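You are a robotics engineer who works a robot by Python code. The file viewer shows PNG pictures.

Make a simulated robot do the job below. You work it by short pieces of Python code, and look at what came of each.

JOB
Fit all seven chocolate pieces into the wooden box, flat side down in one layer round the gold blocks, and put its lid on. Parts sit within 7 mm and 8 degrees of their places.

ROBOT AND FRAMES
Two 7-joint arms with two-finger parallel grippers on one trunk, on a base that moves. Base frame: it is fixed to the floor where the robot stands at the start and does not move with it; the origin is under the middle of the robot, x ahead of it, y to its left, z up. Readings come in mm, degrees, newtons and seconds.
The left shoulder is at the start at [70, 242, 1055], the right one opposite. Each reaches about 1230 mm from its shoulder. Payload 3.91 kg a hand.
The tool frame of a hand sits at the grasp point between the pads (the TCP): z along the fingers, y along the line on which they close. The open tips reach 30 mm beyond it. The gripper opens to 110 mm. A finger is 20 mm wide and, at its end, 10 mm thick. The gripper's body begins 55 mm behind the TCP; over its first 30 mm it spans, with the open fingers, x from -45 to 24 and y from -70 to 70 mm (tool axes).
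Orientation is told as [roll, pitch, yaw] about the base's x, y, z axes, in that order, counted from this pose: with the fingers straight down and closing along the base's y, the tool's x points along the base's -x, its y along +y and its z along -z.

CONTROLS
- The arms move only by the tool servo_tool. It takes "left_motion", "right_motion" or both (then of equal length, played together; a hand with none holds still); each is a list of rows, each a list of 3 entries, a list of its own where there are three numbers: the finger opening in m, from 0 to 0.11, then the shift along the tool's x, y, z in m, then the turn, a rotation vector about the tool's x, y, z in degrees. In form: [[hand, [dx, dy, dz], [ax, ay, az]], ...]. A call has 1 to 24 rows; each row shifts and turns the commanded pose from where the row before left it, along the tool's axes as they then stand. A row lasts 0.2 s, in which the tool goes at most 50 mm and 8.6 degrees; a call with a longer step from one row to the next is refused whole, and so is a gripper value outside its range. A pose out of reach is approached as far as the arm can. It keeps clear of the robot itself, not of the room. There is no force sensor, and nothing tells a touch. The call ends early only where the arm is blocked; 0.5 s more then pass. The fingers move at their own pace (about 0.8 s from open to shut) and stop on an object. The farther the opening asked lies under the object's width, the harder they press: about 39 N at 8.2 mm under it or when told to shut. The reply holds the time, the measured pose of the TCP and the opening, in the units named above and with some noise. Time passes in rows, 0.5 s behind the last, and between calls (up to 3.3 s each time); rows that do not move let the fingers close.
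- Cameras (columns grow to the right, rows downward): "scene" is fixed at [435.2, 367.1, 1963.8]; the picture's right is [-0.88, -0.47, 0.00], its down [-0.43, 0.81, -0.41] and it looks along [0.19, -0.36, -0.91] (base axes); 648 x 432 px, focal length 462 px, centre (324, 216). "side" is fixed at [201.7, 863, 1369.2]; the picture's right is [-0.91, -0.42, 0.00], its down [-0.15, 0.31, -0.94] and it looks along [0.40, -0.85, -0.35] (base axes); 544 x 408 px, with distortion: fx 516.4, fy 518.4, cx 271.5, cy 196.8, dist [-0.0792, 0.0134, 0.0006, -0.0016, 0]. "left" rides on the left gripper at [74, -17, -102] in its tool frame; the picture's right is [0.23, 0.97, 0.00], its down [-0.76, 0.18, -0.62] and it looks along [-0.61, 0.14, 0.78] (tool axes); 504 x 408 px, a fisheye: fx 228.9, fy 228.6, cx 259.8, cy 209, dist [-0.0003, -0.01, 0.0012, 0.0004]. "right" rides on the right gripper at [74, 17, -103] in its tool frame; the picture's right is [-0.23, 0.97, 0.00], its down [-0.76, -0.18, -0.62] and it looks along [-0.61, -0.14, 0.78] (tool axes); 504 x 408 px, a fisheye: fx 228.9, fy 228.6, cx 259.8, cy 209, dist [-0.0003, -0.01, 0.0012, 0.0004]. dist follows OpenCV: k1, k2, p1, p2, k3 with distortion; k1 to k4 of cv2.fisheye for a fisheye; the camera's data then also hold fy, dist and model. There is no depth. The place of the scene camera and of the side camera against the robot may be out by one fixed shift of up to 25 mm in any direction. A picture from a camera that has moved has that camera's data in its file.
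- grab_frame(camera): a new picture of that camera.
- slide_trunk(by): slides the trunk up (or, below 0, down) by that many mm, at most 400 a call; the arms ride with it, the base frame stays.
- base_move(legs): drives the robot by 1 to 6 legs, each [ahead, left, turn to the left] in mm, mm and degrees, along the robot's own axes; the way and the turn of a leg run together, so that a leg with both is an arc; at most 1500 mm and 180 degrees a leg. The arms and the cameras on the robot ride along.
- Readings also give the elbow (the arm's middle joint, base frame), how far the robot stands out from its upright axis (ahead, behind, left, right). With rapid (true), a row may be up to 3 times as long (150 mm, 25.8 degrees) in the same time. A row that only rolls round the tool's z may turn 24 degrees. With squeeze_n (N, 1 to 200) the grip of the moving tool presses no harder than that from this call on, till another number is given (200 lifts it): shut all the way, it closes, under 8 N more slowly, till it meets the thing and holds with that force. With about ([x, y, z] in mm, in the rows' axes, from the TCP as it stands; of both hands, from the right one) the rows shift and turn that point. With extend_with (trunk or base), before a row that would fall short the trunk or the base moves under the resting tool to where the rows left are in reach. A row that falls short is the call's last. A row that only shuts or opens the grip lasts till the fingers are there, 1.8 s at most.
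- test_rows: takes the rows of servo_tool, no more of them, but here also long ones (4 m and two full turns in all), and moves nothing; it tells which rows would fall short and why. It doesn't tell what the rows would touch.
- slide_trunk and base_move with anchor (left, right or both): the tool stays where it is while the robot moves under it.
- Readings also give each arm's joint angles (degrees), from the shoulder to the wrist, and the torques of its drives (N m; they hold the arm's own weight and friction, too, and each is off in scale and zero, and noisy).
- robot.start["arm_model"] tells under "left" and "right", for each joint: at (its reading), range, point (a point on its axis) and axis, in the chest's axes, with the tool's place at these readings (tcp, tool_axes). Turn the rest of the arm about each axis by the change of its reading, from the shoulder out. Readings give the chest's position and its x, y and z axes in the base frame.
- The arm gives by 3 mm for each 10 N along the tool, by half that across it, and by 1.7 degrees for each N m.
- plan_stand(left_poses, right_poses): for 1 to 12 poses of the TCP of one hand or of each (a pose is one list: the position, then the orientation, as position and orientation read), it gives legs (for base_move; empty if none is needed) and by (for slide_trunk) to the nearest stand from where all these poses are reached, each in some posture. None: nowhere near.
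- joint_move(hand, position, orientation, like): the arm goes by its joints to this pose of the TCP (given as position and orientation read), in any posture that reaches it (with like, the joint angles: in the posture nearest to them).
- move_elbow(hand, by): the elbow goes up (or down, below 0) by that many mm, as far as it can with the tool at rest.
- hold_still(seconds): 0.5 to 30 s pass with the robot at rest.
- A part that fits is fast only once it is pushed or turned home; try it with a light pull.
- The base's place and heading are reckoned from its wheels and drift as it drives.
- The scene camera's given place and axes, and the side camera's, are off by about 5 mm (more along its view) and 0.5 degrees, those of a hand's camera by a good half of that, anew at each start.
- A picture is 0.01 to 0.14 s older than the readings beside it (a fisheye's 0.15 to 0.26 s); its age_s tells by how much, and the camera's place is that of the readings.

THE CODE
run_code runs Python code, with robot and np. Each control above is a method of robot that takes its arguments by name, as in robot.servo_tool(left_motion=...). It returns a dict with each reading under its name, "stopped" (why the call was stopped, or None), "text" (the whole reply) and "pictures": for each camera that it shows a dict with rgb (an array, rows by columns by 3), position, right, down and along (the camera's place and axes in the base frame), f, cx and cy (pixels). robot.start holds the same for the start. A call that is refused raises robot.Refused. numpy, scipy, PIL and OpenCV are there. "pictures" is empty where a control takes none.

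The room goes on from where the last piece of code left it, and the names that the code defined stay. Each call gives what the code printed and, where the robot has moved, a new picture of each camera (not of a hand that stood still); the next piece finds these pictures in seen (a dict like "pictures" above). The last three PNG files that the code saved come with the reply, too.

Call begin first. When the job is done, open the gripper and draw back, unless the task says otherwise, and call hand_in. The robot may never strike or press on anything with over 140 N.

Request:
begin()

```text
The code runs in /workdir/runs/start0.
t: 0.0
left_position: [737.0, 470.6, 1175.9]
left_orientation: [0.0, 0.2, 0.1]
left_opening: 109.8
left_joint angles: [107.7, 61.9, -78.9, 94.5, 101.1, -115.4, 35.9]
left_joint torques: [36.97, -11.32, 16.44, -1.42, -0.33, -0.16, 0.09]
left_elbow: [340.7, 700.8, 1148.1]
right_position: [787.1, -298.5, 1208.6]
right_orientation: [-0.1, 0.0, 0.0]
right_opening: 110.0
right_joint angles: [107.3, 46.3, -76.4, 90.0, -77.3, 115.4, -132.0]
right_joint torques: [48.6, -5.95, 26.91, -2.86, 0.18, -0.39, 0.32]
right_elbow: [446.6, -606.6, 1181.5]
trunk travel left (down, up): [-500.0, 440.0]
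robot x, y, heading: [-1.7, 0.1, -0.1]
stands out: [854.0, 270.0, 790.0, 699.0]
chest position: [9.6, 1.5, 1053.4]
chest axes: [[1.0, 0.0, -0.0094], [0.0, 1.0, -0.001], [0.0094, 0.001, 1.0]]
at 0 s; pictures: scene, right, left, side
```

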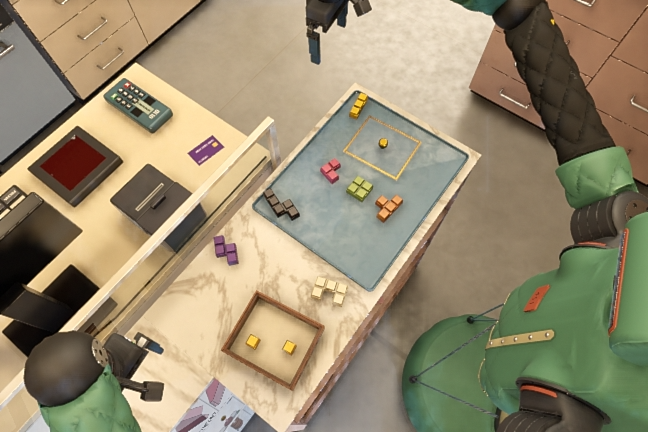

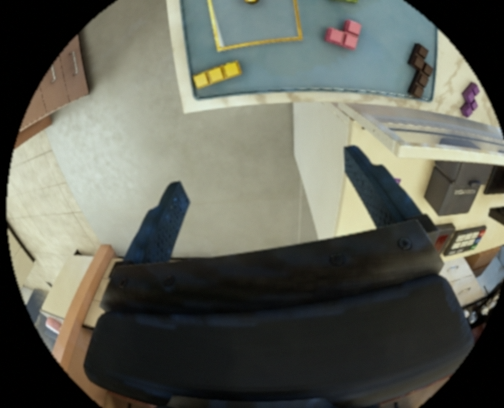

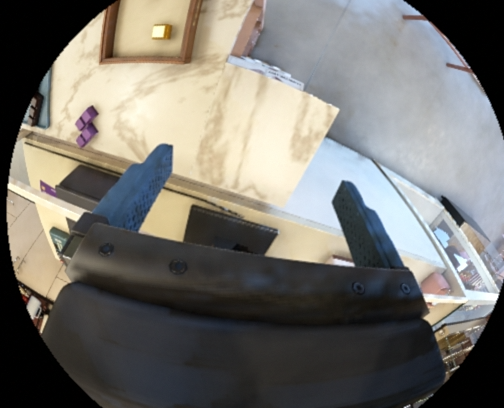

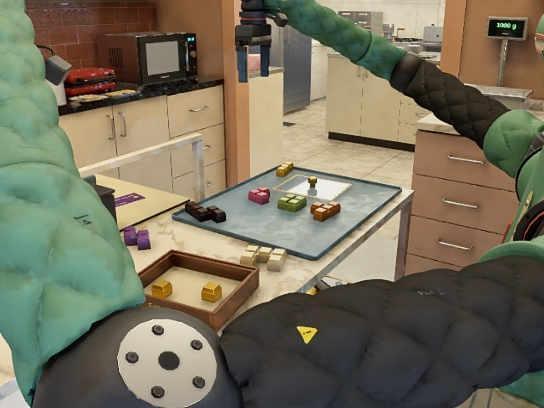

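```python
import cv2, json
from PIL import Image
S=robot.start
print(S.keys())
for k,v in S['pictures'].items():
    print(k,{a:(b if a!='rgb' else b.shape) for a,b in v.items()})
print(S['arm_model'])
def crop(img,box,s,name):
    x0,y0,x1,y1=box
    im=cv2.resize(img[y0:y1,x0:x1],None,fx=s,fy=s,interpolation=cv2.INTER_CUBIC)
    Image.fromarray(im).save(name)
crop(S['pictures']['scene']['rgb'],(190,70,490,410),4,'a.png')
crop(S['pictures']['side']['rgb'],(100,140,430,340),4,'b.png')
```

```text
dict_keys(['stopped', 'text', 't', 'left_position', 'left_orientation', 'left_opening', 'left_joint angles', 'left_joint torques', 'left_elbow', 'right_position', 'right_orientation', 'right_opening', 'right_joint angles', 'right_joint torques', 'right_elbow', 'trunk travel left (down, up)', 'robot x, y, heading', 'stands out', 'chest position', 'chest axes', 'pictures', 'arm_model'])
scene {'position': array([ 435.2,  367.1, 1963.8]), 'right': array([-0.8826, -0.4701,  0.    ]), 'down': array([-0.4297,  0.8069, -0.4053]), 'along': array([ 0.1905, -0.3577, -0.9142]), 'f': 462.2, 'cx': 324.0, 'cy': 216.0, 'age_s': 0.051, 'rgb': (432, 648, 3)}
right {'position': array([ 713.4, -280.9, 1311.6]), 'right': array([ 0.2261,  0.9742, -0.0028]), 'down': array([ 0.7633, -0.1754,  0.6219]), 'along': array([ 0.6053, -0.1427, -0.7831]), 'f': 228.9, 'cx': 259.8, 'cy': 209.0, 'fy': 228.6, 'dist': array([-0.0003, -0.01  ,  0.0012,  0.0004]), 'model': 'fisheye', 'age_s': 0.163, 'rgb': (408, 504, 3)}
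left {'position': array([ 663.1,  453. , 1277.4]), 'right': array([-2.259e-01,  9.741e-01, -2.000e-04]), 'down': array([0.7616, 0.1768, 0.6235]), 'along': array([ 0.6075,  0.1407, -0.7818]), 'f': 228.9, 'cx': 259.8, 'cy': 209.0, 'fy': 228.6, 'dist': array([-0.0003, -0.01  ,  0.0012,  0.0004]), 'model': 'fisheye', 'age_s': 0.238, 'rgb': (408, 504, 3)}
side {'position': array([ 201.7,  863. , 1369.2]), 'right': array([-0.9068, -0.4215,  0.    ]), 'down': array([-0.1457,  0.3134, -0.9384]), 'along': array([ 0.3956, -0.8509, -0.3456]), 'f': 516.4, 'cx': 271.5, 'cy': 196.8, 'fy': 518.4, 'dist': array([-0.0792,  0.0134,  0.0006, -0.0016,  0.    ]), 'model': 'radial', 'age_s': 0.026, 'rgb': (408, 544, 3)}
{'left': {'at': [107.74, 61.87, -78.86, 94.48, 101.07, -115.41, 35.92], 'range': [[-66.0, 170.0], [-23.0, 147.0], [-147.0, 147.0], [2.0, 144.0], [-164.0, 164.0], [-115.0, 115.0], [-172.0, 172.0]], 'point': [[60.1, 154.8, 1.5], [60.1, 241.4, 1.6], [132.7, 384.4, 25.7], [330.5, 701.0, 98.9], [464.9, 647.6, 176.2], [710.6, 467.5, 326.0], [711.6, 467.6, 271.0]], 'axis': [[0.0, -1.0, -0.001], [-0.3135, -0.001, 0.9496], [-0.4478, -0.8817, -0.1488], [0.4694, -0.0902, -0.8784], [-0.7238, 0.5305, -0.4412], [-0.5865, -0.8099, -0.0117], [-0.0178, -0.0015, 0.9998]], 'slides': [False, False, False, False, False, False, False], 'tcp': [714.0, 467.8, 136.0], 'tool_axes': [[-0.9998, -0.0001, -0.0178], [-0.0001, 1.0, 0.0015], [0.0178, 0.0015, -0.9998]]}, 'right': {'at': [107.27, 46.27, -76.42, 89.96, -77.28, 115.35, -132.04], 'range': [[-66.0, 170.0], [-23.0, 147.0], [-147.0, 147.0], [2.0, 144.0], [-164.0, 164.0], [-115.0, 115.0], [-172.0, 172.0]], 'point': [[60.1, -157.0, 1.1], [60.1, -243.6, 1.1], [166.9, -360.9, 35.2], [438.2, -609.6, 131.3], [558.0, -529.3, 209.3], [760.8, -301.5, 358.4],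 [761.8, -301.5, 303.4]], 'axis': [[0.0, -1.0, -0.001], [0.3059, 0.001, -0.9521], [0.6581, -0.7228, 0.2107], [-0.4589, -0.1633, 0.8733], [0.5974, 0.6709, 0.4393], [-0.7426, 0.6696, -0.0129], [0.0179, 0.0006, -0.9998]], 'slides': [False, False, False, False, False, False, False], 'tcp': [764.2, -301.4, 168.5], 'tool_axes': [[-0.9998, 0.0, -0.0179], [0.0, 1.0, 0.0006], [0.0179, 0.0006, -0.9998]]}}
at 0 s; pictures: a.png, b.png
```

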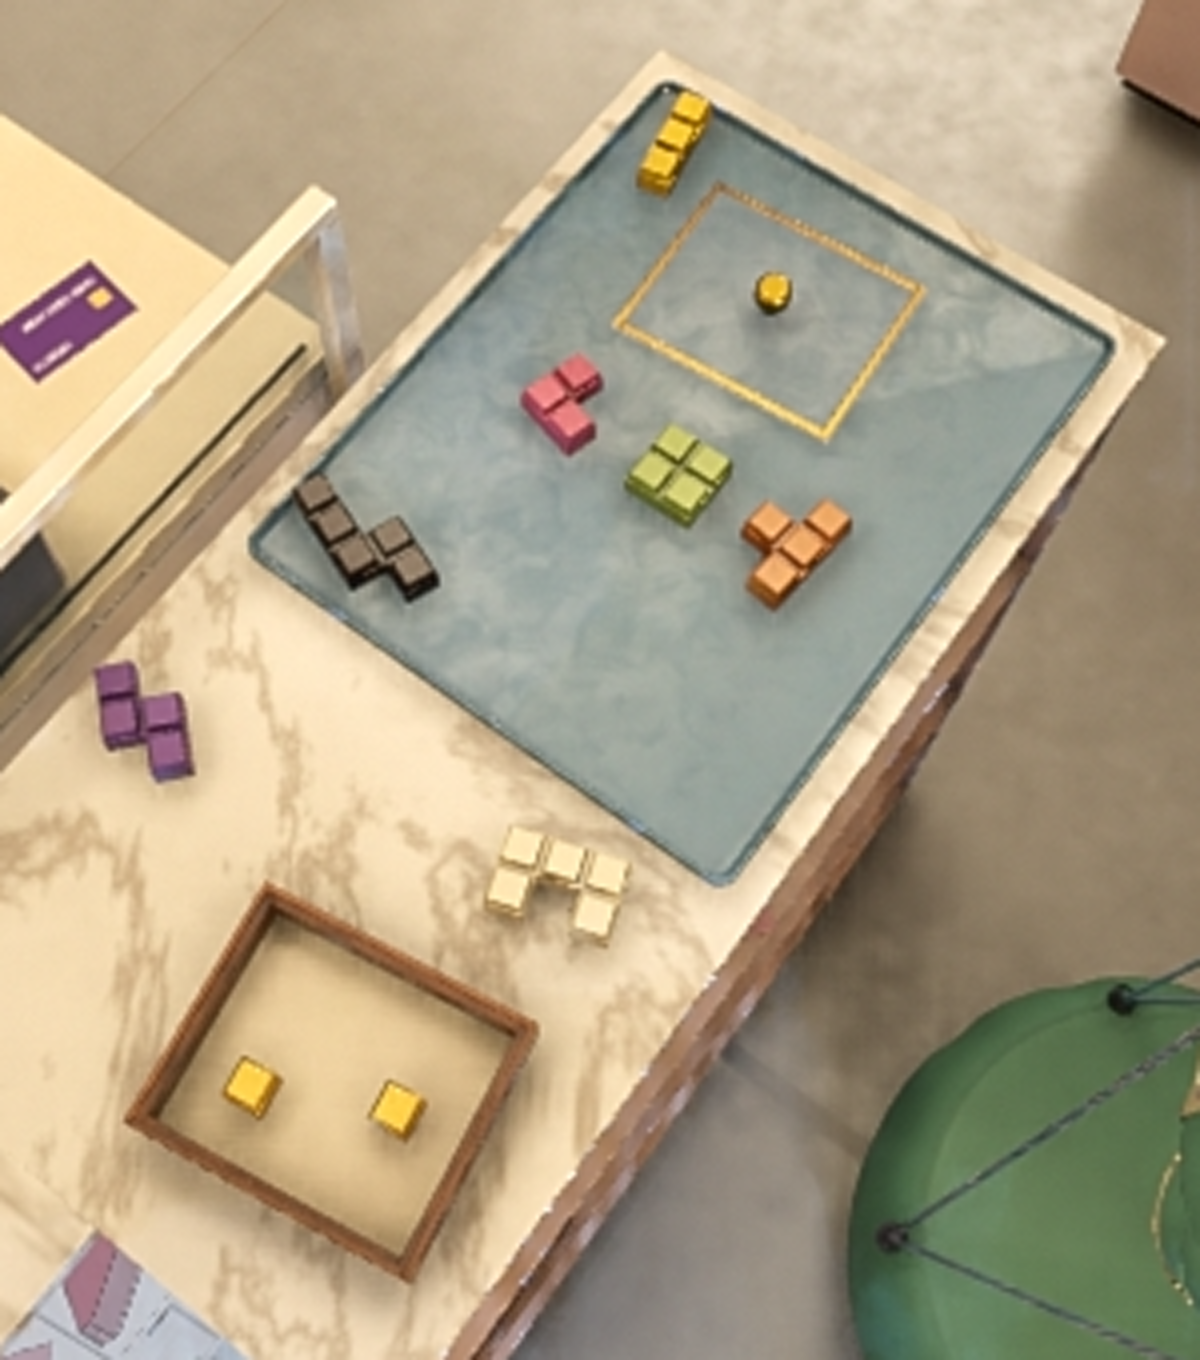

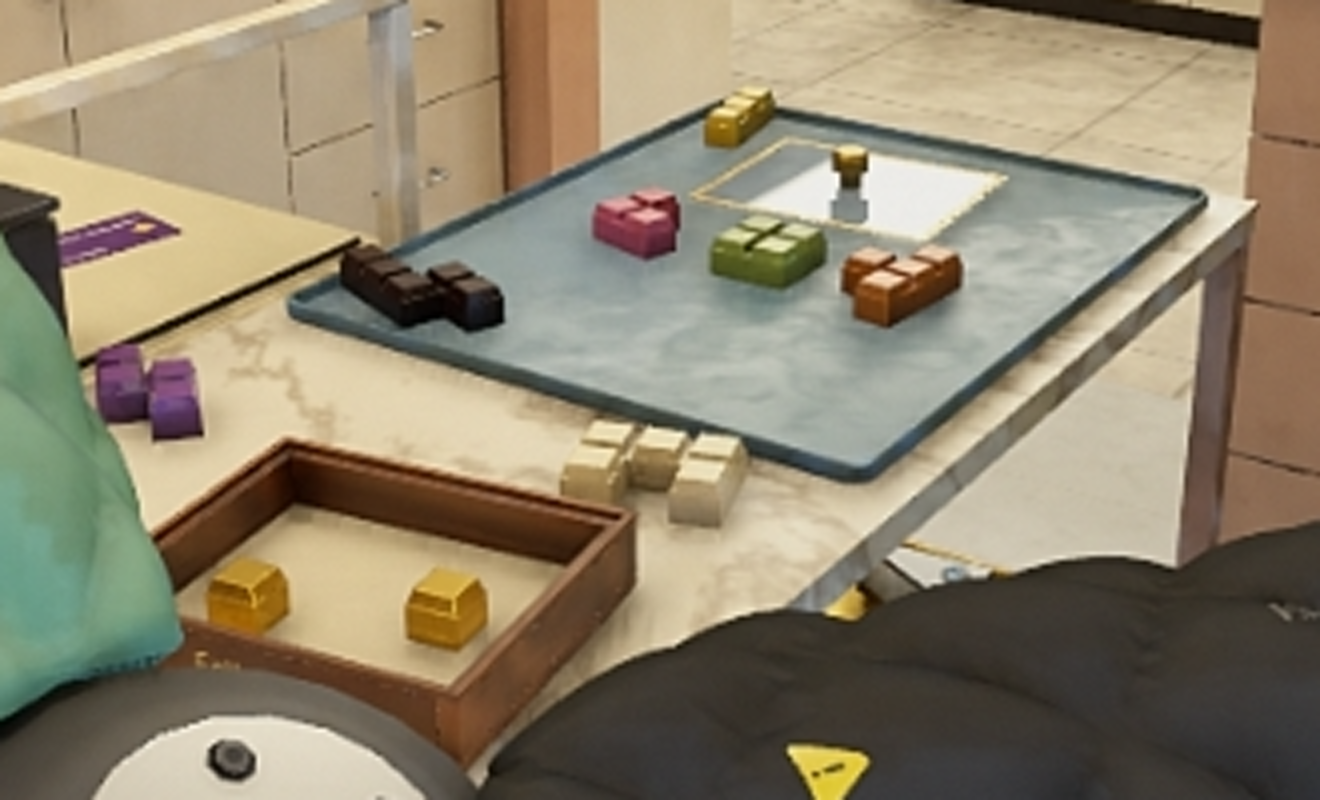

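```python
from scipy.spatial.transform import Rotation as Rot
from scipy.optimize import least_squares
np.set_printoptions(precision=2,suppress=True,linewidth=160)
def camR(c):
    M=np.array([c['right'],c['down'],c['along']],float).T
    u,_,vt=np.linalg.svd(M); return u@vt
def Kof(c): return np.array([[c['f'],0,c['cx']],[0,c.get('fy',c['f']),c['cy']],[0,0,1.]])
def proj(c,P):
    P=np.atleast_2d(np.array(P,float)); q=(P-c['position'])@camR(c)
    m=c.get('model')
    fx,fy=c['f'],c.get('fy',c['f'])
    if m=='fisheye':
        r=np.hypot(q[:,0],q[:,1]); th=np.arctan2(r,q[:,2]); k=c['dist']
        td=th*(1+k[0]*th**2+k[1]*th**4+k[2]*th**6+k[3]*th**8)
        s=td/np.maximum(r,1e-9)
        return np.c_[fx*q[:,0]*s+c['cx'],fy*q[:,1]*s+c['cy']]
    x=q[:,0]/q[:,2];y=q[:,1]/q[:,2]
    if m=='radial':
        k1,k2,p1,p2,k3=c['dist'];r2=x*x+y*y;g=1+k1*r2+k2*r2*r2+k3*r2**3
        x,y=x*g+2*p1*x*y+p2*(r2+2*x*x),y*g+p1*(r2+2*y*y)+2*p2*x*y
    return np.c_[fx*x+c['cx'],fy*y+c['cy']]
def ray(c,uv):
    uv=np.atleast_2d(np.array(uv,float)); m=c.get('model')
    x=(uv[:,0]-c['cx'])/c['f'];y=(uv[:,1]-c['cy'])/c.get('fy',c['f'])
    if m=='fisheye':
        td=np.hypot(x,y);th=td.copy();k=c['dist']
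        for i in range(20): th=td/(1+k[0]*th**2+k[1]*th**4+k[2]*th**6+k[3]*th**8)
        s=np.sin(th)/np.maximum(td,1e-9); d=np.c_[x*s,y*s,np.cos(th)]
    elif m=='radial':
        u=cv2.undistortPoints(uv.reshape(-1,1,2),Kof(c),np.array(c['dist'])).reshape(-1,2); d=np.c_[u,np.ones(len(u))]
    else: d=np.c_[x,y,np.ones(len(x))]
    d=d@camR(c).T
    return d/np.linalg.norm(d,axis=1)[:,None]
def onz(c,uv,z):
    d=ray(c,uv); t=(z-c['position'][2])/d[:,2]
    return c['position']+d*t[:,None]
def tri(obs):
    A=np.zeros((3,3));b=np.zeros(3)
    for c,uv in obs:
        d=ray(c,uv)[0];M=np.eye(3)-np.outer(d,d);A+=M;b+=M@c['position']
    P=np.linalg.solve(A,b)
    return P,[float(np.round(np.linalg.norm(proj(c,P)[0]-uv),2)) for c,uv in obs]
sc=S['pictures']['scene'];sd=S['pictures']['side']
A=lambda x,y:(190+(x+.5)/4-.5,70+(y+.5)/4-.5)
B=lambda x,y:(100+(x+.5)/4-.5,140+(y+.5)/4-.5)
for n,a,b in [('box far R',(268,884),(288,437)),('box near R',(538,1027),(636,513)),('box near L',(410,1280),(457,698)),('g1',(251,1083),(248,570)),('g2',(397,1105),(447,580)),('knob',(773,289),(850,151)),('lid',(615,324),(692,194)),('lid2',(826,438),(925,240)),('lid3',(923,289),(1007,177)),('lid4',(720,184),(785,139)),('tablecorner',(1166,341),(1257,203)),('green',(680,467),(768,233)),('U',(594,916),(703,475))]:
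    print(n,*tri([(sc,A(*a)),(sd,B(*b))]))
```

```text
box far R [689.56 209.78 980.3 ] [1.94, 2.47]
box near R [524.08 208.31 980.74] [1.93, 2.56]
box near L [522.18 348.81 978.29] [2.22, 3.27]
g1 [642.85 303.71 975.18] [1.81, 2.48]
g2 [570.11 277.38 975.13] [1.84, 2.53]
knob [ 610.64 -264.49  979.67] [2.23, 2.29]
lid [ 691.14 -207.82  957.91] [1.91, 2.01]
lid2 [ 539.29 -196.96  956.28] [2.04, 2.19]
lid3 [ 529.18 -325.3   956.13] [1.93, 1.96]
lid4 [ 681.08 -335.92  957.06] [2.6, 2.6]
tablecorner [ 379.37 -366.75  948.7 ] [2.7, 2.73]
green [ 607.4  -127.8   972.98] [2.21, 2.41]
U [526.77 138.12 964.55] [1.89, 2.41]
at 0 s; pictures: none, as the robot has not moved
```

```python
for n,a,b in [('post top',(318,188),(400,-2)),('post bot',(345,390),(400,245))]:
    print(n,*tri([(sc,A(*a)),(sd,B(*b))]))
print(tri([(sc,(270,118)),(sd,(200,134))]))
for n,pts in dict(I=[(691,107),(676,135),(661,162)],L=[(580,372),(546,394),(570,422)],O=[(676,444),(709,463),(686,492),(653,472)],T=[(827,519),(802,545),(775,574),(769,522)],N=[(315,493),(334,521),(354,552),(391,535),(413,566)],S=[(115,681),(120,717),(163,712),(168,747)],U=[(509,889),(523,846),(565,859),(608,873),(594,916)]).items():
    print(n,onz(sc,[A(*p) for p in pts],970)[:,:2].round(0).tolist())
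print('tray',onz(sc,[A(*p) for p in [(668,82),(1115,345),(725,888),(248,545)]],958).round(0))
print('brochure',onz(sc,[A(*p) for p in [(97,1235),(250,1360)]],1050).round(0))
crop(sd['rgb'],(0,60,300,340),4,'b.png')
crop(sc['rgb'],(0,100,330,432),3,'a.png')
crop(S['pictures']['left']['rgb'],(0,0,504,250),3,'c.png')
```

```text
post top [ 853.05 -141.85 1076.58] [0.95, 0.93]
post bot [824.24 -91.6  943.41] [2.3, 2.5]
(array([ 842.69, -130.05, 1092.39]), [1.34, 1.31])
I [[716.0, -377.0], [714.0, -351.0], [713.0, -327.0]]
L [[687.0, -162.0], [698.0, -138.0], [676.0, -128.0]]
O [[612.0, -145.0], [589.0, -142.0], [592.0, -118.0], [616.0, -121.0]]
T [[510.0, -141.0], [516.0, -119.0], [522.0, -94.0], [540.0, -123.0]]
N [[789.0, -13.0], [769.0, -2.0], [749.0, 10.0], [735.0, -10.0], [713.0, 2.0]]
S [[828.0, 145.0], [814.0, 162.0], [794.0, 148.0], [780.0, 165.0]]
U [[571.0, 146.0], [575.0, 121.0], [551.0, 117.0], [527.0, 113.0], [523.0, 138.0]]
tray [[ 742. -397.  958.]
 [ 401. -345.  958.]
 [ 467.   87.  958.]
 [ 811.   32.  958.]]
brochure [[ 651.  400. 1050.]
 [ 560.  412. 1050.]]
at 0 s; pictures: b.png, a.png, c.png
```

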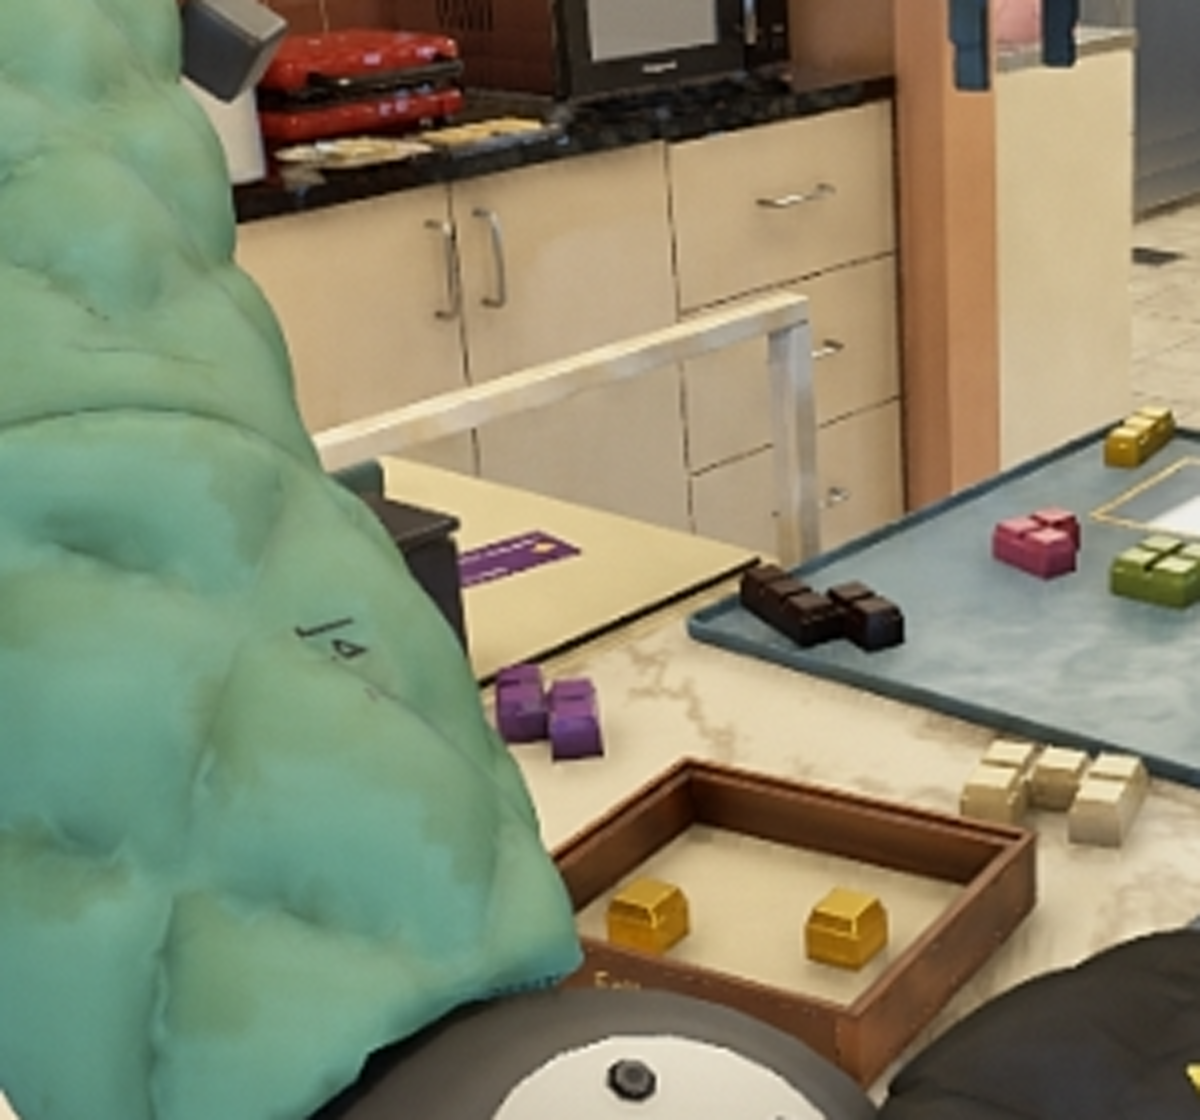

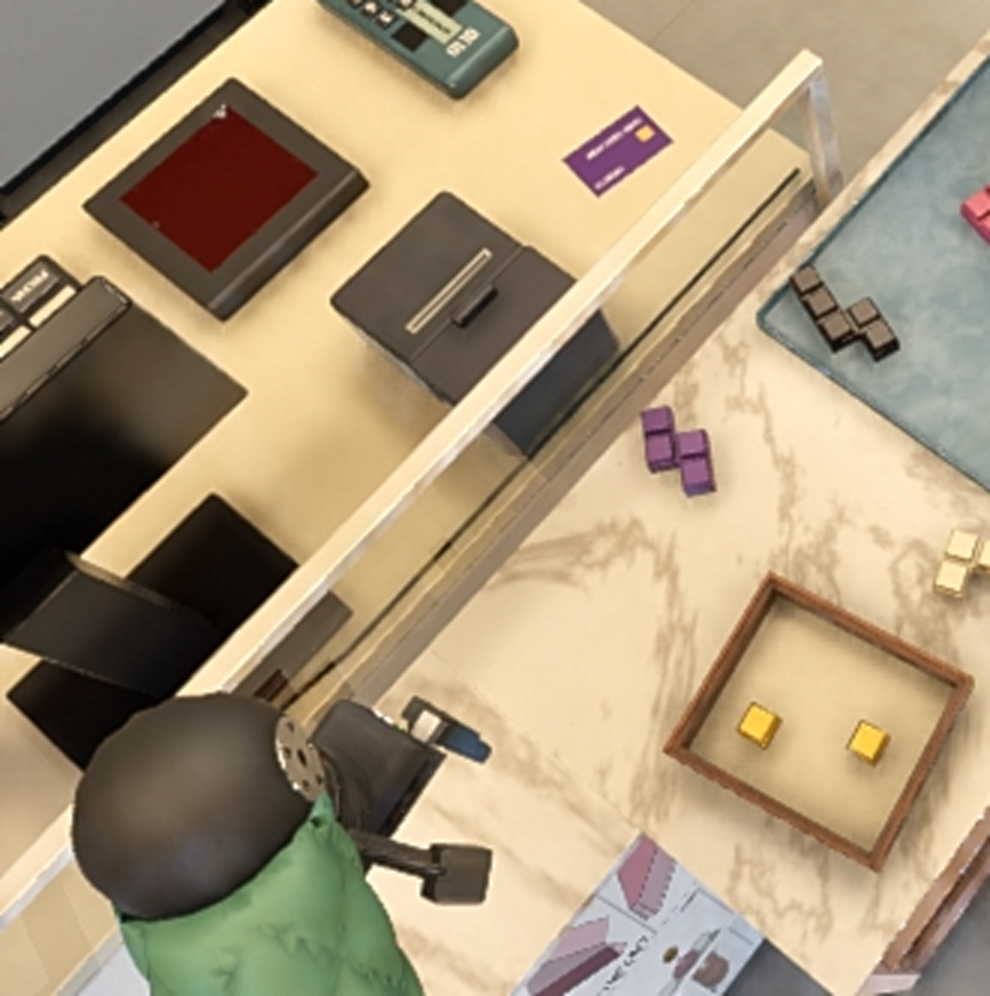

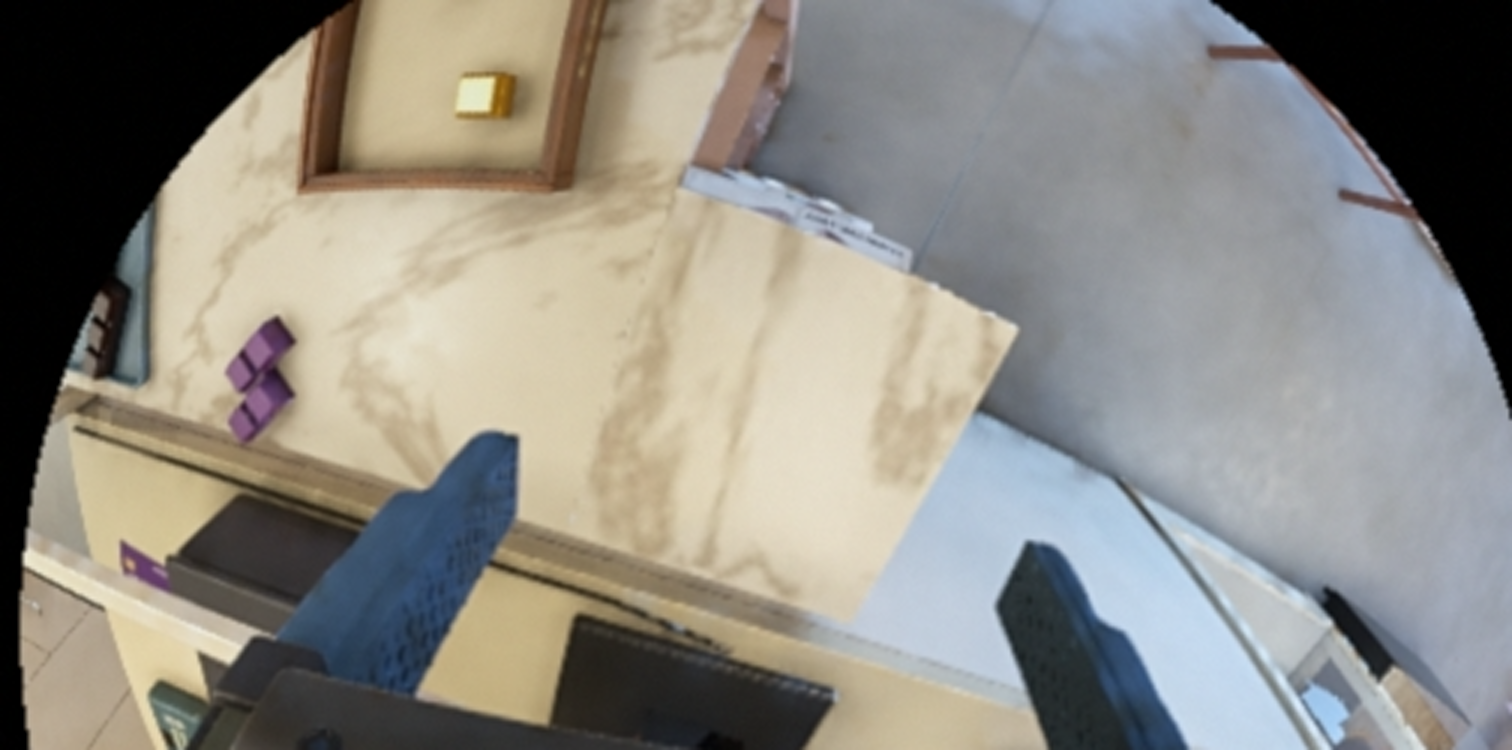

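```python
R0=np.diag([-1.,1,-1])
def o2R(o): return Rot.from_euler('xyz',o,degrees=True).as_matrix()@R0
def R2o(R): return Rot.from_matrix(R@R0.T).as_euler('xyz',degrees=True)
last=S
def pose(h,r=None):
    r=r or last
    return np.array(r[h+'_position'],float),o2R(r[h+'_orientation'])
def fk(h,q,r=None,dz=0,allpts=False):
    r=r or last; m=S['arm_model'][h]
    Rr=np.eye(3);t=np.zeros(3);pts=[]
    for i in range(7):
        a=np.array(m['axis'][i]);a=a/np.linalg.norm(a);p=np.array(m['point'][i])
        pts.append(Rr@p+t)
        Ri=Rot.from_rotvec(a*np.radians(q[i]-m['at'][i])).as_matrix()
        t=t+Rr@(p-Ri@p);Rr=Rr@Ri
    C=np.array(r['chest axes']).T;c=np.array(r['chest position'])+[0,0,dz]
    P=C@(Rr@np.array(m['tcp'])+t)+c;Rt=C@Rr@np.array(m['tool_axes']).T
    if allpts: return P,Rt,np.array([C@p+c for p in pts])
    return P,Rt
for h in ['left','right']:
    P,Rt,pts=fk(h,S[h+'_joint angles'],allpts=True);print(P,R2o(Rt),pose(h)[0]);print(pts)
def ik(h,P,R,q0,dz=0):
    rg=np.array(S['arm_model'][h]['range']);q0=np.clip(q0,rg[:,0]+.1,rg[:,1]-.1)
    def f(q):
        p,r=fk(h,q,dz=dz)
        return np.r_[p-P,200*Rot.from_matrix(r@R.T).as_rotvec(),0.005*(q-q0)]
    s=least_squares(f,q0,bounds=(rg[:,0],rg[:,1]));return s.x,np.linalg.norm(s.fun[:6])
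for dz in [0,150,300]:
  for h in ['left','right']:
    for P in [(607,279,985),(714,-351,985),(800,155,985),(515,-119,985),(607,279,1150)]:
        q,e=ik(h,np.array(P),o2R([0,0,0]),np.array(S[h+'_joint angles']),dz);print(dz,h,P,q.round(0),round(e,1),fk(h,q,dz=dz,allpts=True)[2][3].round(0))
```

```text
[ 724.81  469.59 1181.37] [ 0.02 -0.4  -0.01] [ 737.   470.6 1175.9]
[[  69.71  156.3  1054.18]
 [  69.72  242.9  1054.19]
 [ 142.49  385.97 1077.39]
 [ 340.88  702.75 1148.21]
 [ 476.12  649.44 1224.11]
 [ 723.47  469.51 1371.4 ]
 [ 723.87  469.55 1316.39]]
[ 774.97 -300.05 1215.48] [-0.07 -0.52 -0.04] [ 787.1 -298.5 1208.6]
[[  69.71 -155.5  1054.09]
 [  69.71 -242.1  1054.18]
 [ 176.75 -359.42 1087.43]
 [ 448.78 -608.18 1181.34]
 [ 569.23 -527.79 1258.25]
 [ 773.26 -299.81 1405.41]
 [ 773.77 -299.91 1350.4 ]]
0 left (607, 279, 985) [ 97.  62. -83. 124. 100. -99.  63.] 0.0 [ 354.  703. 1093.]
0 left (714, -351, 985) [ 97.  -8. -85.  72.  95. -96.  81.] 0.0 [ 596.  133. 1122.]
0 left (800, 155, 985) [ 95.  39. -84.  97.  95. -99.  58.] 0.0 [ 510.  556. 1096.]
0 left (515, -119, 985) [ 99.  18. -84. 120. 102. -93. 103.] 0.0 [ 589.  375. 1140.]
0 left (607, 279, 1150) [ 109.   58.  -79.  117.  112. -109.   64.] 0.0 [ 368.  682. 1164.]
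0 right (607, 279, 985) [ 96.   1. -83.  95. -83.  96. -86.] 0.0 [ 608. -218. 1118.]
0 right (714, -351, 985) [  94.   61.  -82.  109.  -84.  100. -131.] 0.0 [ 364. -696. 1081.]
0 right (800, 155, 985) [  95.   10.  -84.   81.  -86.   98. -109.] 0.0 [ 606. -301. 1104.]
0 right (515, -119, 985) [ 97.  47. -81. 134. -77.  97. -92.] 0.0 [ 463. -612. 1105.]
0 right (607, 279, 1150) [108.   0. -79.  88. -72. 101. -89.] 0.0 [ 581. -209. 1232.]
150 left (607, 279, 985) [ 86.  63. -89. 126.  87. -89.  63.] 0.0 [ 348.  707. 1185.]
150 left (714, -351, 985) [ 87.  -7. -89.  74.  86. -90.  81.] 0.0 [ 600.  137. 1174.]
150 left (800, 155, 985) [ 86.  40. -87.  98.  87. -91.  58.] 0.0 [ 507.  561. 1172.]
150 left (515, -119, 985) [ 83.  18. -87. 121.  85. -94. 103.] 0.0 [ 592.  375. 1142.]
150 left (607, 279, 1150) [  98.   62.  -83.  124.  101. -100.   63.] 0.0 [ 355.  702. 1250.]
150 right (607, 279, 985) [ 85.   2. -88.  96. -95.  93. -85.] 0.0 [ 609. -221. 1156.]
150 right (714, -351, 985) [  85.   62.  -87.  111.  -93.   89. -131.] 0.0 [ 357. -701. 1182.]
150 right (800, 155, 985) [  86.   11.  -87.   82.  -94.   91. -108.] 0.0 [ 607. -307. 1167.]
150 right (515, -119, 985) [ 82.  48. -86. 136. -95.  93. -92.] 0.0 [ 459. -616. 1155.]
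150 right (607, 279, 1150) [ 97.   1. -83.  95. -82.  96. -86.] 0.0 [ 606. -218. 1279.]
300 left (607, 279, 985) [ 75.  61. -94. 122.  74. -80.  63.] 0.0 [ 352.  698. 1274.]
300 left (714, -351, 985) [ 77.  -8. -93.  70.  78. -85.  79.] 0.0 [ 585.  130. 1230.]
300 left (800, 155, 985) [ 76.  39. -90.  95.  79. -82.  57.] 0.0 [ 503.  551. 1250.]
300 left (515, -119, 985) [ 69.  19. -91. 118.  69. -93.  99.] 0.0 [ 559.  380. 1165.]
300 left (607, 279, 1150) [ 87.  63. -88. 126.  88. -90.  63.] 0.0 [ 348.  708. 1341.]
300 right (607, 279, 985) [  74.    2.  -93.   93. -106.   88.  -88.] 0.0 [ 590. -220. 1203.]
300 right (714, -351, 985) [  76.   60.  -92.  107. -101.   79. -132.] 0.0 [ 363. -692. 1280.]
300 right (800, 155, 985) [  77.   10.  -91.   79. -102.   84. -110.] 0.0 [ 595. -298. 1233.]
300 right (515, -119, 985) [  70.   47.  -92.  132. -111.   87.  -95.] 0.0 [ 441. -612. 1216.]
300 right (607, 279, 1150) [ 86.   2. -87.  97. -94.  93. -85.] 0.0 [ 610. -221. 1317.]
at 0 s; pictures: none, as the robot has not moved
```

```python
import time, pickle
OPEN={'left':0.11,'right':0.11}
shots=[]
def upd(r):
    global last
    last=r; return r
def rows_to(P0,Ra,P1,Rb,op,step=35,astep=7,n=None):
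    rv=Rot.from_matrix(Rb@Ra.T).as_rotvec();ang=np.degrees(np.linalg.norm(rv))
    n=n or max(1,int(np.ceil(max(np.linalg.norm(P1-P0)/step,ang/astep))))
    rows=[];Rc=Ra
    for i in range(n):
        d=Rc.T@((P1-P0)/n)/1000;a=np.degrees(Rc.T@rv/n)
        rows.append([float(op),[float(x) for x in d],[float(x) for x in a]])
        Rc=Rot.from_rotvec(rv/n).as_matrix()@Rc
    return rows
def servo(h,rows,**kw):
    for i in range(0,len(rows),24):
        r=upd(robot.servo_tool(**{h+'_motion':rows[i:i+24]},**kw))
        if r['stopped']: print('STOPPED',r['stopped']);break
    return r
def go(h,P=None,o=None,op=None,step=35,astep=7,verbose=True,**kw):
    P0,Ra=pose(h)
    P1=P0 if P is None else np.array(P,float)
    Rb=Ra if o is None else (o2R(o) if np.ndim(o)==1 else o)
    if op is not None: OPEN[h]=op
    r=servo(h,rows_to(P0,Ra,P1,Rb,OPEN[h],step,astep),**kw)
    if verbose: st(h)
    return r
def st(h): print(h,last[h+'_position'],last[h+'_orientation'],last[h+'_opening'],np.round(last[h+'_joint angles']).astype(int).tolist())
def snap(cam,tag=None):
    r=robot.grab_frame(camera=cam);c=dict(r['pictures'][cam]);c['cam']=cam;c['tag']=tag
    if cam in('left','right'):
        if cam+'_position' in r: upd(r)
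        c['tcp'],c['Rt']=pose(cam);c['op']=last[cam+'_opening']
    shots.append(c);return c
r=upd(robot.slide_trunk(by=150));print(r['text'])
r=go('right',[620,-250,1150],[0,0,0]);print(r['text'])
r=robot.grab_frame(camera='right');print(r['text'])
```

```text
t: 2.4
left_position: [737.8, 470.7, 1323.7]
left_orientation: [-0.1, 0.3, 0.1]
left_opening: 109.8
left_joint angles: [108.0, 61.9, -79.2, 94.4, 101.3, -115.4, 35.9]
left_joint torques: [37.45, -10.42, 17.99, -0.45, -0.07, -0.25, 0.13]
left_elbow: [341.3, 702.2, 1296.5]
right_position: [788.7, -299.4, 1357.0]
right_orientation: [-0.1, 0.2, 0.0]
right_opening: 110.0
right_joint angles: [107.4, 46.3, -76.5, 90.0, -77.1, 115.5, -132.0]
right_joint torques: [49.28, -5.3, 28.03, -2.42, 0.27, -0.33, 0.33]
right_elbow: [449.3, -607.0, 1329.1]
trunk travel left (down, up): [-650.0, 290.0]
robot x, y, heading: [-1.7, 0.1, -0.1]
stands out: [855.0, 270.0, 790.0, 699.0]
chest position: [12.6, 2.1, 1201.9]
chest axes: [[1.0, 0.0, -0.0097], [0.0, 1.0, -0.0011], [0.0097, 0.0011, 1.0]]
right [617.8, -253.4, 1152.5] [0.0, 0.1, 0.0] 110.0 [107, 59, -93, 124, -76, 95, -115]
t: 5.0
left_position: [736.2, 470.7, 1325.7]
left_orientation: [-0.1, 0.2, 0.1]
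left_opening: 109.8
left_joint angles: [108.0, 61.8, -79.2, 94.4, 101.3, -115.4, 35.9]
left_joint torques: [37.53, -11.63, 17.08, -1.86, -0.24, -0.22, -0.06]
left_elbow: [343.3, 701.6, 1296.0]
right_position: [617.8, -253.4, 1152.5]
right_orientation: [0.0, 0.1, 0.0]
right_opening: 110.0
right_joint angles: [107.4, 59.1, -92.6, 123.9, -76.1, 95.1, -114.9]
right_joint torques: [36.24, -6.8, 27.66, -5.0, 0.32, -0.2, 0.23]
right_elbow: [365.6, -687.1, 1293.8]
right joints allow a turn about the tool's z of: [290.0, -50.0]
trunk travel left (down, up): [-650.0, 290.0]
robot x, y, heading: [-1.7, 0.1, -0.1]
stands out: [803.0, 270.0, 790.0, 767.0]
chest position: [10.4, 0.4, 1202.1]
chest axes: [[1.0, -0.0001, -0.0084], [0.0001, 1.0, -0.0008], [0.0084, 0.0008, 1.0]]
taken
at 5 s; pictures: scene, right, left, side
```

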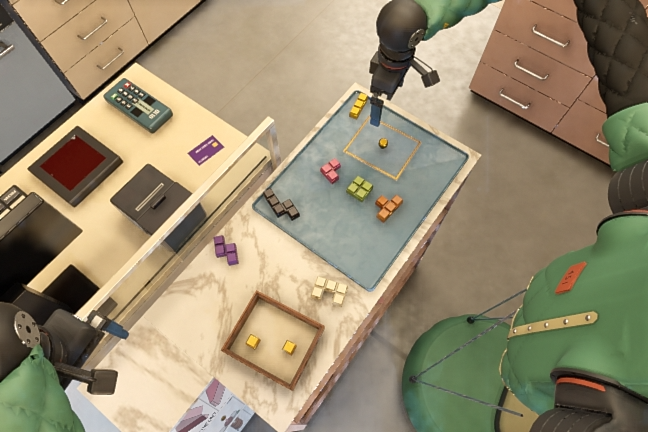

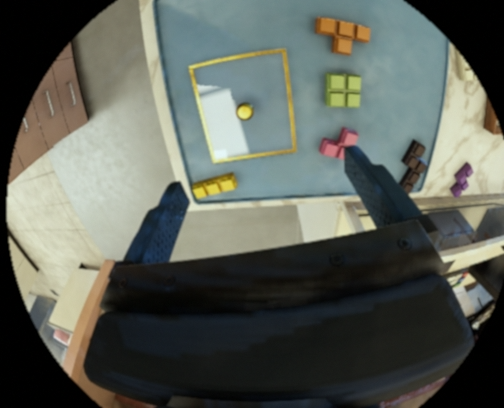

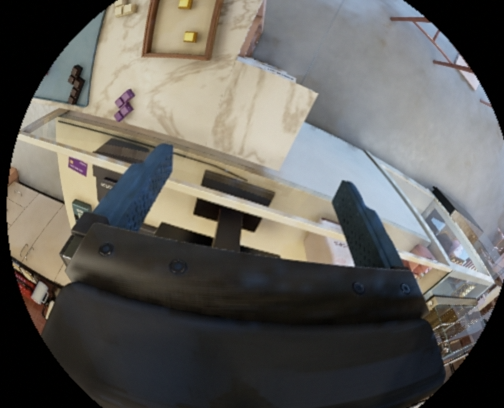

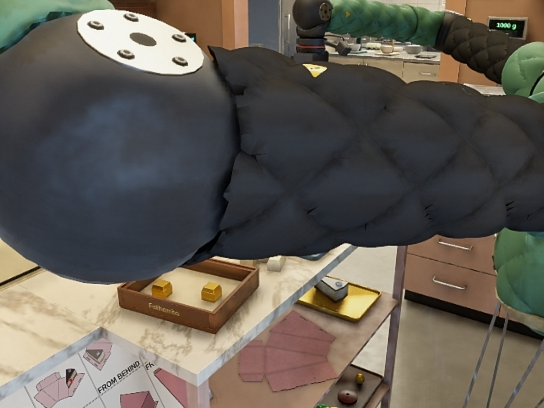

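```python
SH=dict(I=[(0,0),(1,0),(2,0)],L=[(0,0),(1,0),(1,1)],O=[(0,0),(1,0),(1,1),(0,1)],T=[(0,0),(1,0),(2,0),(1,1)],N=[(0,0),(1,0),(2,0),(2,1),(3,1)],S=[(0,0),(1,0),(1,1),(2,1)],U=[(0,1),(0,0),(1,0),(2,0),(2,1)])
def rotc(c,k):
    for i in range(k): c=[(-y,x) for x,y in c]
    return c
gold={(4,3),(1,2)}
free={(i,j) for i in range(6) for j in range(5)}-gold
sols=[]
def solve(free,left,acc):
    if not left: sols.append(dict(acc));return
    t=min(free)
    for n in left:
        seen_=set()
        for k in range(4):
            c=rotc(SH[n],k);m=min(c);c=[(x-m[0]+t[0],y-m[1]+t[1]) for x,y in c]
            fs=frozenset(c)
            if fs in seen_: continue
            seen_.add(fs)
            if fs<=free: solve(free-fs,[l for l in left if l!=n],acc+[(n,(k,c))])
solve(free,list(SH),[])
print(len(sols))
for s in sols:
    g={c:n for n,(k,cs) in s.items() for c in cs}
    for i in range(5,-1,-1): print(' '.join(g.get((i,j),'#') for j in range(4,-1,-1)))
    print()
def settle(h,P,o,op=None,tol=0.6,n=3,**kw):
    go(h,P,o,op,verbose=False,**kw)
    for i in range(n):
        p,R=pose(h);e=np.linalg.norm(p-P);ea=np.degrees(Rot.from_matrix(R@(o2R(o) if np.ndim(o)==1 else o).T).magnitude())
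        if e<tol and ea<0.3: break
        go(h,P,o,verbose=False)
    st(h)
for P,o in [([640,-270,1060],[0,0,0]),([640,-130,1060],[0,0,0]),([680,0,1060],[0,0,0]),([600,130,1060],[0,0,0]),([640,270,1060],[0,0,0])]:
    go('right',P,o);c=snap('right');print(c['position'])
Image.fromarray(np.vstack([np.hstack([shots[i]['rgb'][:280] for i in (0,1)]),np.hstack([shots[i]['rgb'][:280] for i in (2,3)])])).resize((1512,840),Image.BICUBIC).save('a.png')
crop(shots[-1]['rgb'],(80,0,440,260),4,'b.png')
```

```text
1
N L L O O
N # L O O
N N U U U
T N U S U
T T # S S
T I I I S

right [639.3, -266.1, 1059.1] [0.0, -0.2, 0.1] 110.0 [100, 60, -96, 123, -85, 89, -117]
[ 565.3 -247.5 1161.6]
right [641.0, -130.5, 1060.6] [-0.2, -0.1, 0.0] 110.0 [100, 46, -95, 122, -84, 88, -105]
[ 566.7 -111.2 1162.9]
right [681.1, 0.8, 1061.6] [0.0, 0.4, 0.1] 110.0 [98, 31, -94, 112, -83, 87, -100]
[ 608.8   17.5 1164.5]
right [598.6, 129.5, 1059.6] [0.2, -0.5, -0.1] 110.0 [98, 18, -93, 113, -84, 86, -85]
[ 524.3  147.4 1161.9]
right [642.9, 269.9, 1057.4] [-0.2, 0.1, 0.0] 110.0 [97, 3, -92, 95, -83, 87, -88]
[ 568.8  288.4 1159.3]
at 12 s; pictures: scene, right, side, a.png, b.png
```

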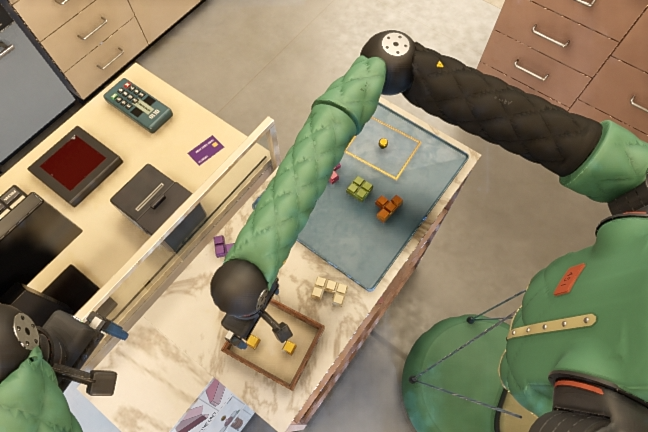

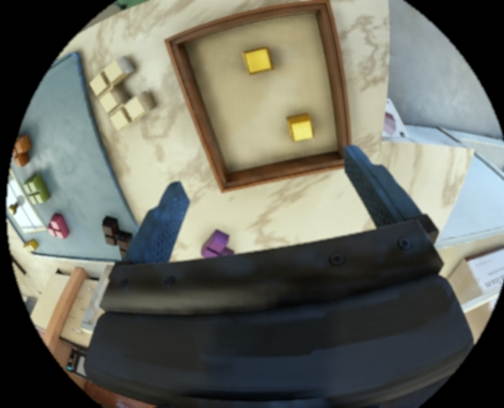

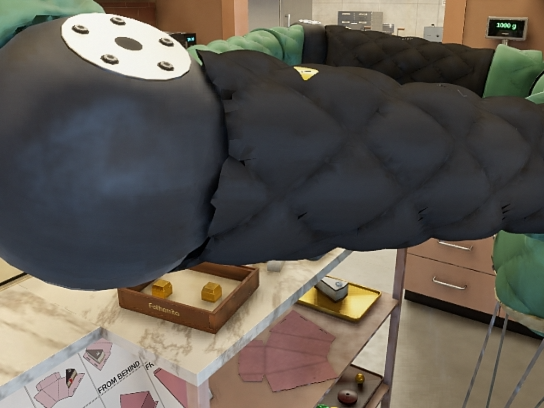

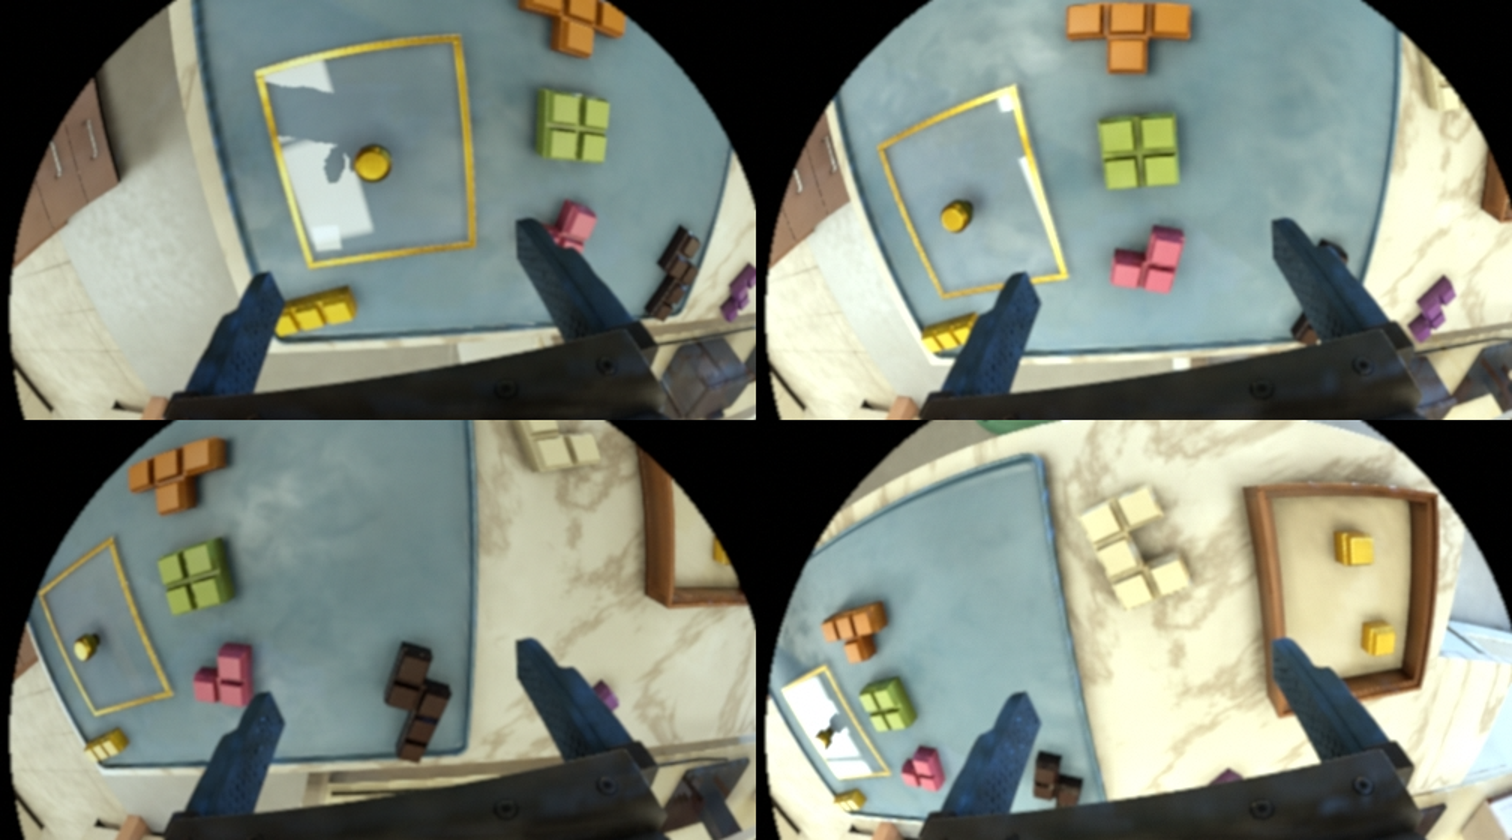

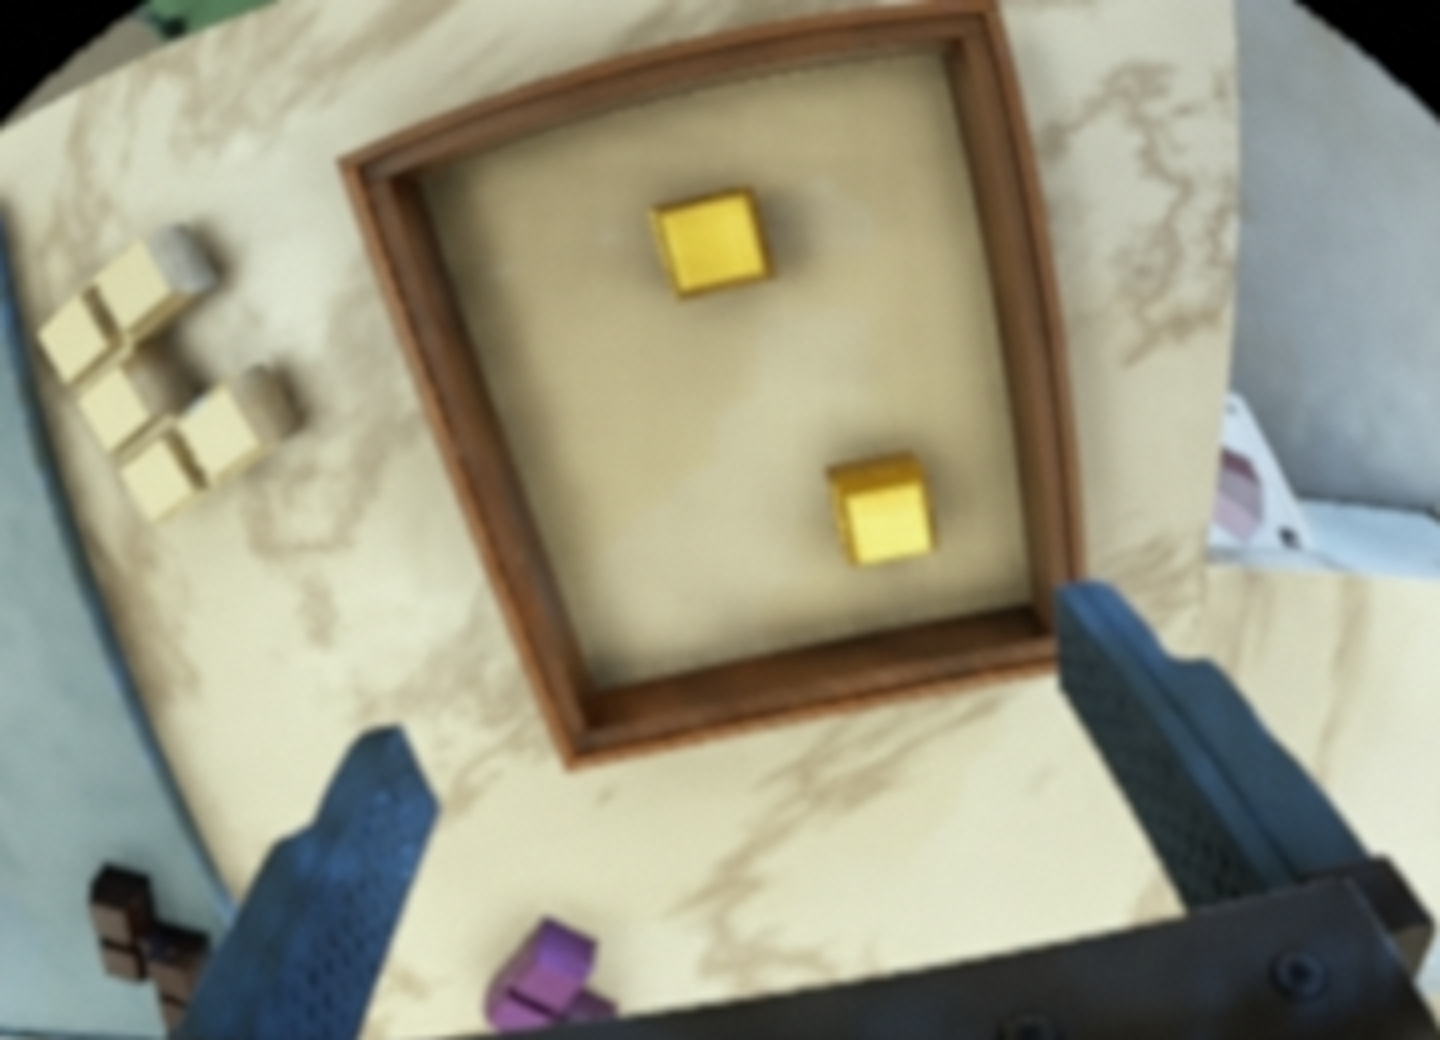

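```python
def hold(s=0.5): return upd(robot.hold_still(seconds=s))
for i in range(5):
    hold();print(last['right_position'],last['right_orientation'],last['chest position'],last['robot x, y, heading'],snap('right')['position']);shots.pop()
def rel(h,d,a=(0,0,0),**kw):
    P0,Ra=pose(h)
    return servo(h,rows_to(P0,Ra,P0+np.array(d,float),Rot.from_euler('xyz',a,degrees=True).as_matrix()@Ra,OPEN[h],kw.pop('step',35)),**kw)
for d in [(0,0,0),(1,0,0),(1,0,0),(0,1,0),(0,1,0),(-2,0,0),(0,-2,0),(0,0,2),(0,0,-2)]:
    rel('right',d);print(d,last['right_position'],last['right_orientation'],end=' ');hold();print(last['right_position'],last['chest position'])
```

```text
[641.3, 269.5, 1057.6] [-0.2, 0.0, 0.0] [11.2, 5.3, 1204.8] [-1.7, 0.1, -0.1] [ 569.9  286.8 1162.2]
[641.3, 269.4, 1057.6] [-0.2, 0.0, 0.0] [11.3, 5.3, 1204.8] [-1.7, 0.1, -0.1] [ 569.9  286.7 1162.2]
[641.3, 269.4, 1057.6] [-0.2, 0.0, 0.0] [11.3, 5.3, 1204.8] [-1.7, 0.1, -0.1] [ 569.9  286.8 1162.2]
[641.2, 269.5, 1057.5] [-0.2, 0.0, 0.0] [11.3, 5.3, 1204.8] [-1.7, 0.1, -0.1] [ 569.9  286.8 1162.2]
[641.2, 269.5, 1057.6] [-0.2, 0.0, 0.0] [11.3, 5.3, 1204.8] [-1.7, 0.1, -0.1] [ 569.9  286.8 1162.2]
(0, 0, 0) [641.3, 269.4, 1057.5] [-0.2, 0.1, 0.0] [641.3, 269.4, 1057.5] [11.3, 5.3, 1204.8]
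(1, 0, 0) [641.8, 268.6, 1058.8] [-0.2, 0.1, 0.0] [641.8, 268.5, 1058.8] [11.3, 5.3, 1204.8]
(1, 0, 0) [643.6, 269.6, 1057.6] [-0.2, 0.1, 0.0] [643.6, 269.5, 1057.6] [11.3, 5.3, 1204.8]
(0, 1, 0) [642.5, 270.9, 1058.6] [-0.2, 0.1, 0.0] [642.6, 270.8, 1058.6] [11.3, 5.3, 1204.8]
(0, 1, 0) [641.9, 271.0, 1058.7] [-0.2, 0.1, 0.0] [642.0, 270.8, 1058.8] [11.3, 5.3, 1204.8]
(-2, 0, 0) [641.6, 271.9, 1059.0] [-0.2, 0.0, -0.1] [641.7, 271.9, 1059.0] [11.3, 5.4, 1204.8]
(0, -2, 0) [641.6, 269.5, 1059.5] [-0.1, 0.0, -0.1] [641.4, 269.8, 1059.4] [11.3, 5.4, 1204.8]
(0, 0, 2) [641.3, 269.2, 1061.2] [-0.2, 0.0, 0.0] [640.3, 269.4, 1060.5] [11.3, 5.3, 1204.8]
(0, 0, -2) [640.8, 268.6, 1058.7] [-0.2, 0.0, 0.0] [641.2, 269.8, 1059.3] [12.7, 5.4, 1201.4]
at 24 s; pictures: scene, side
```

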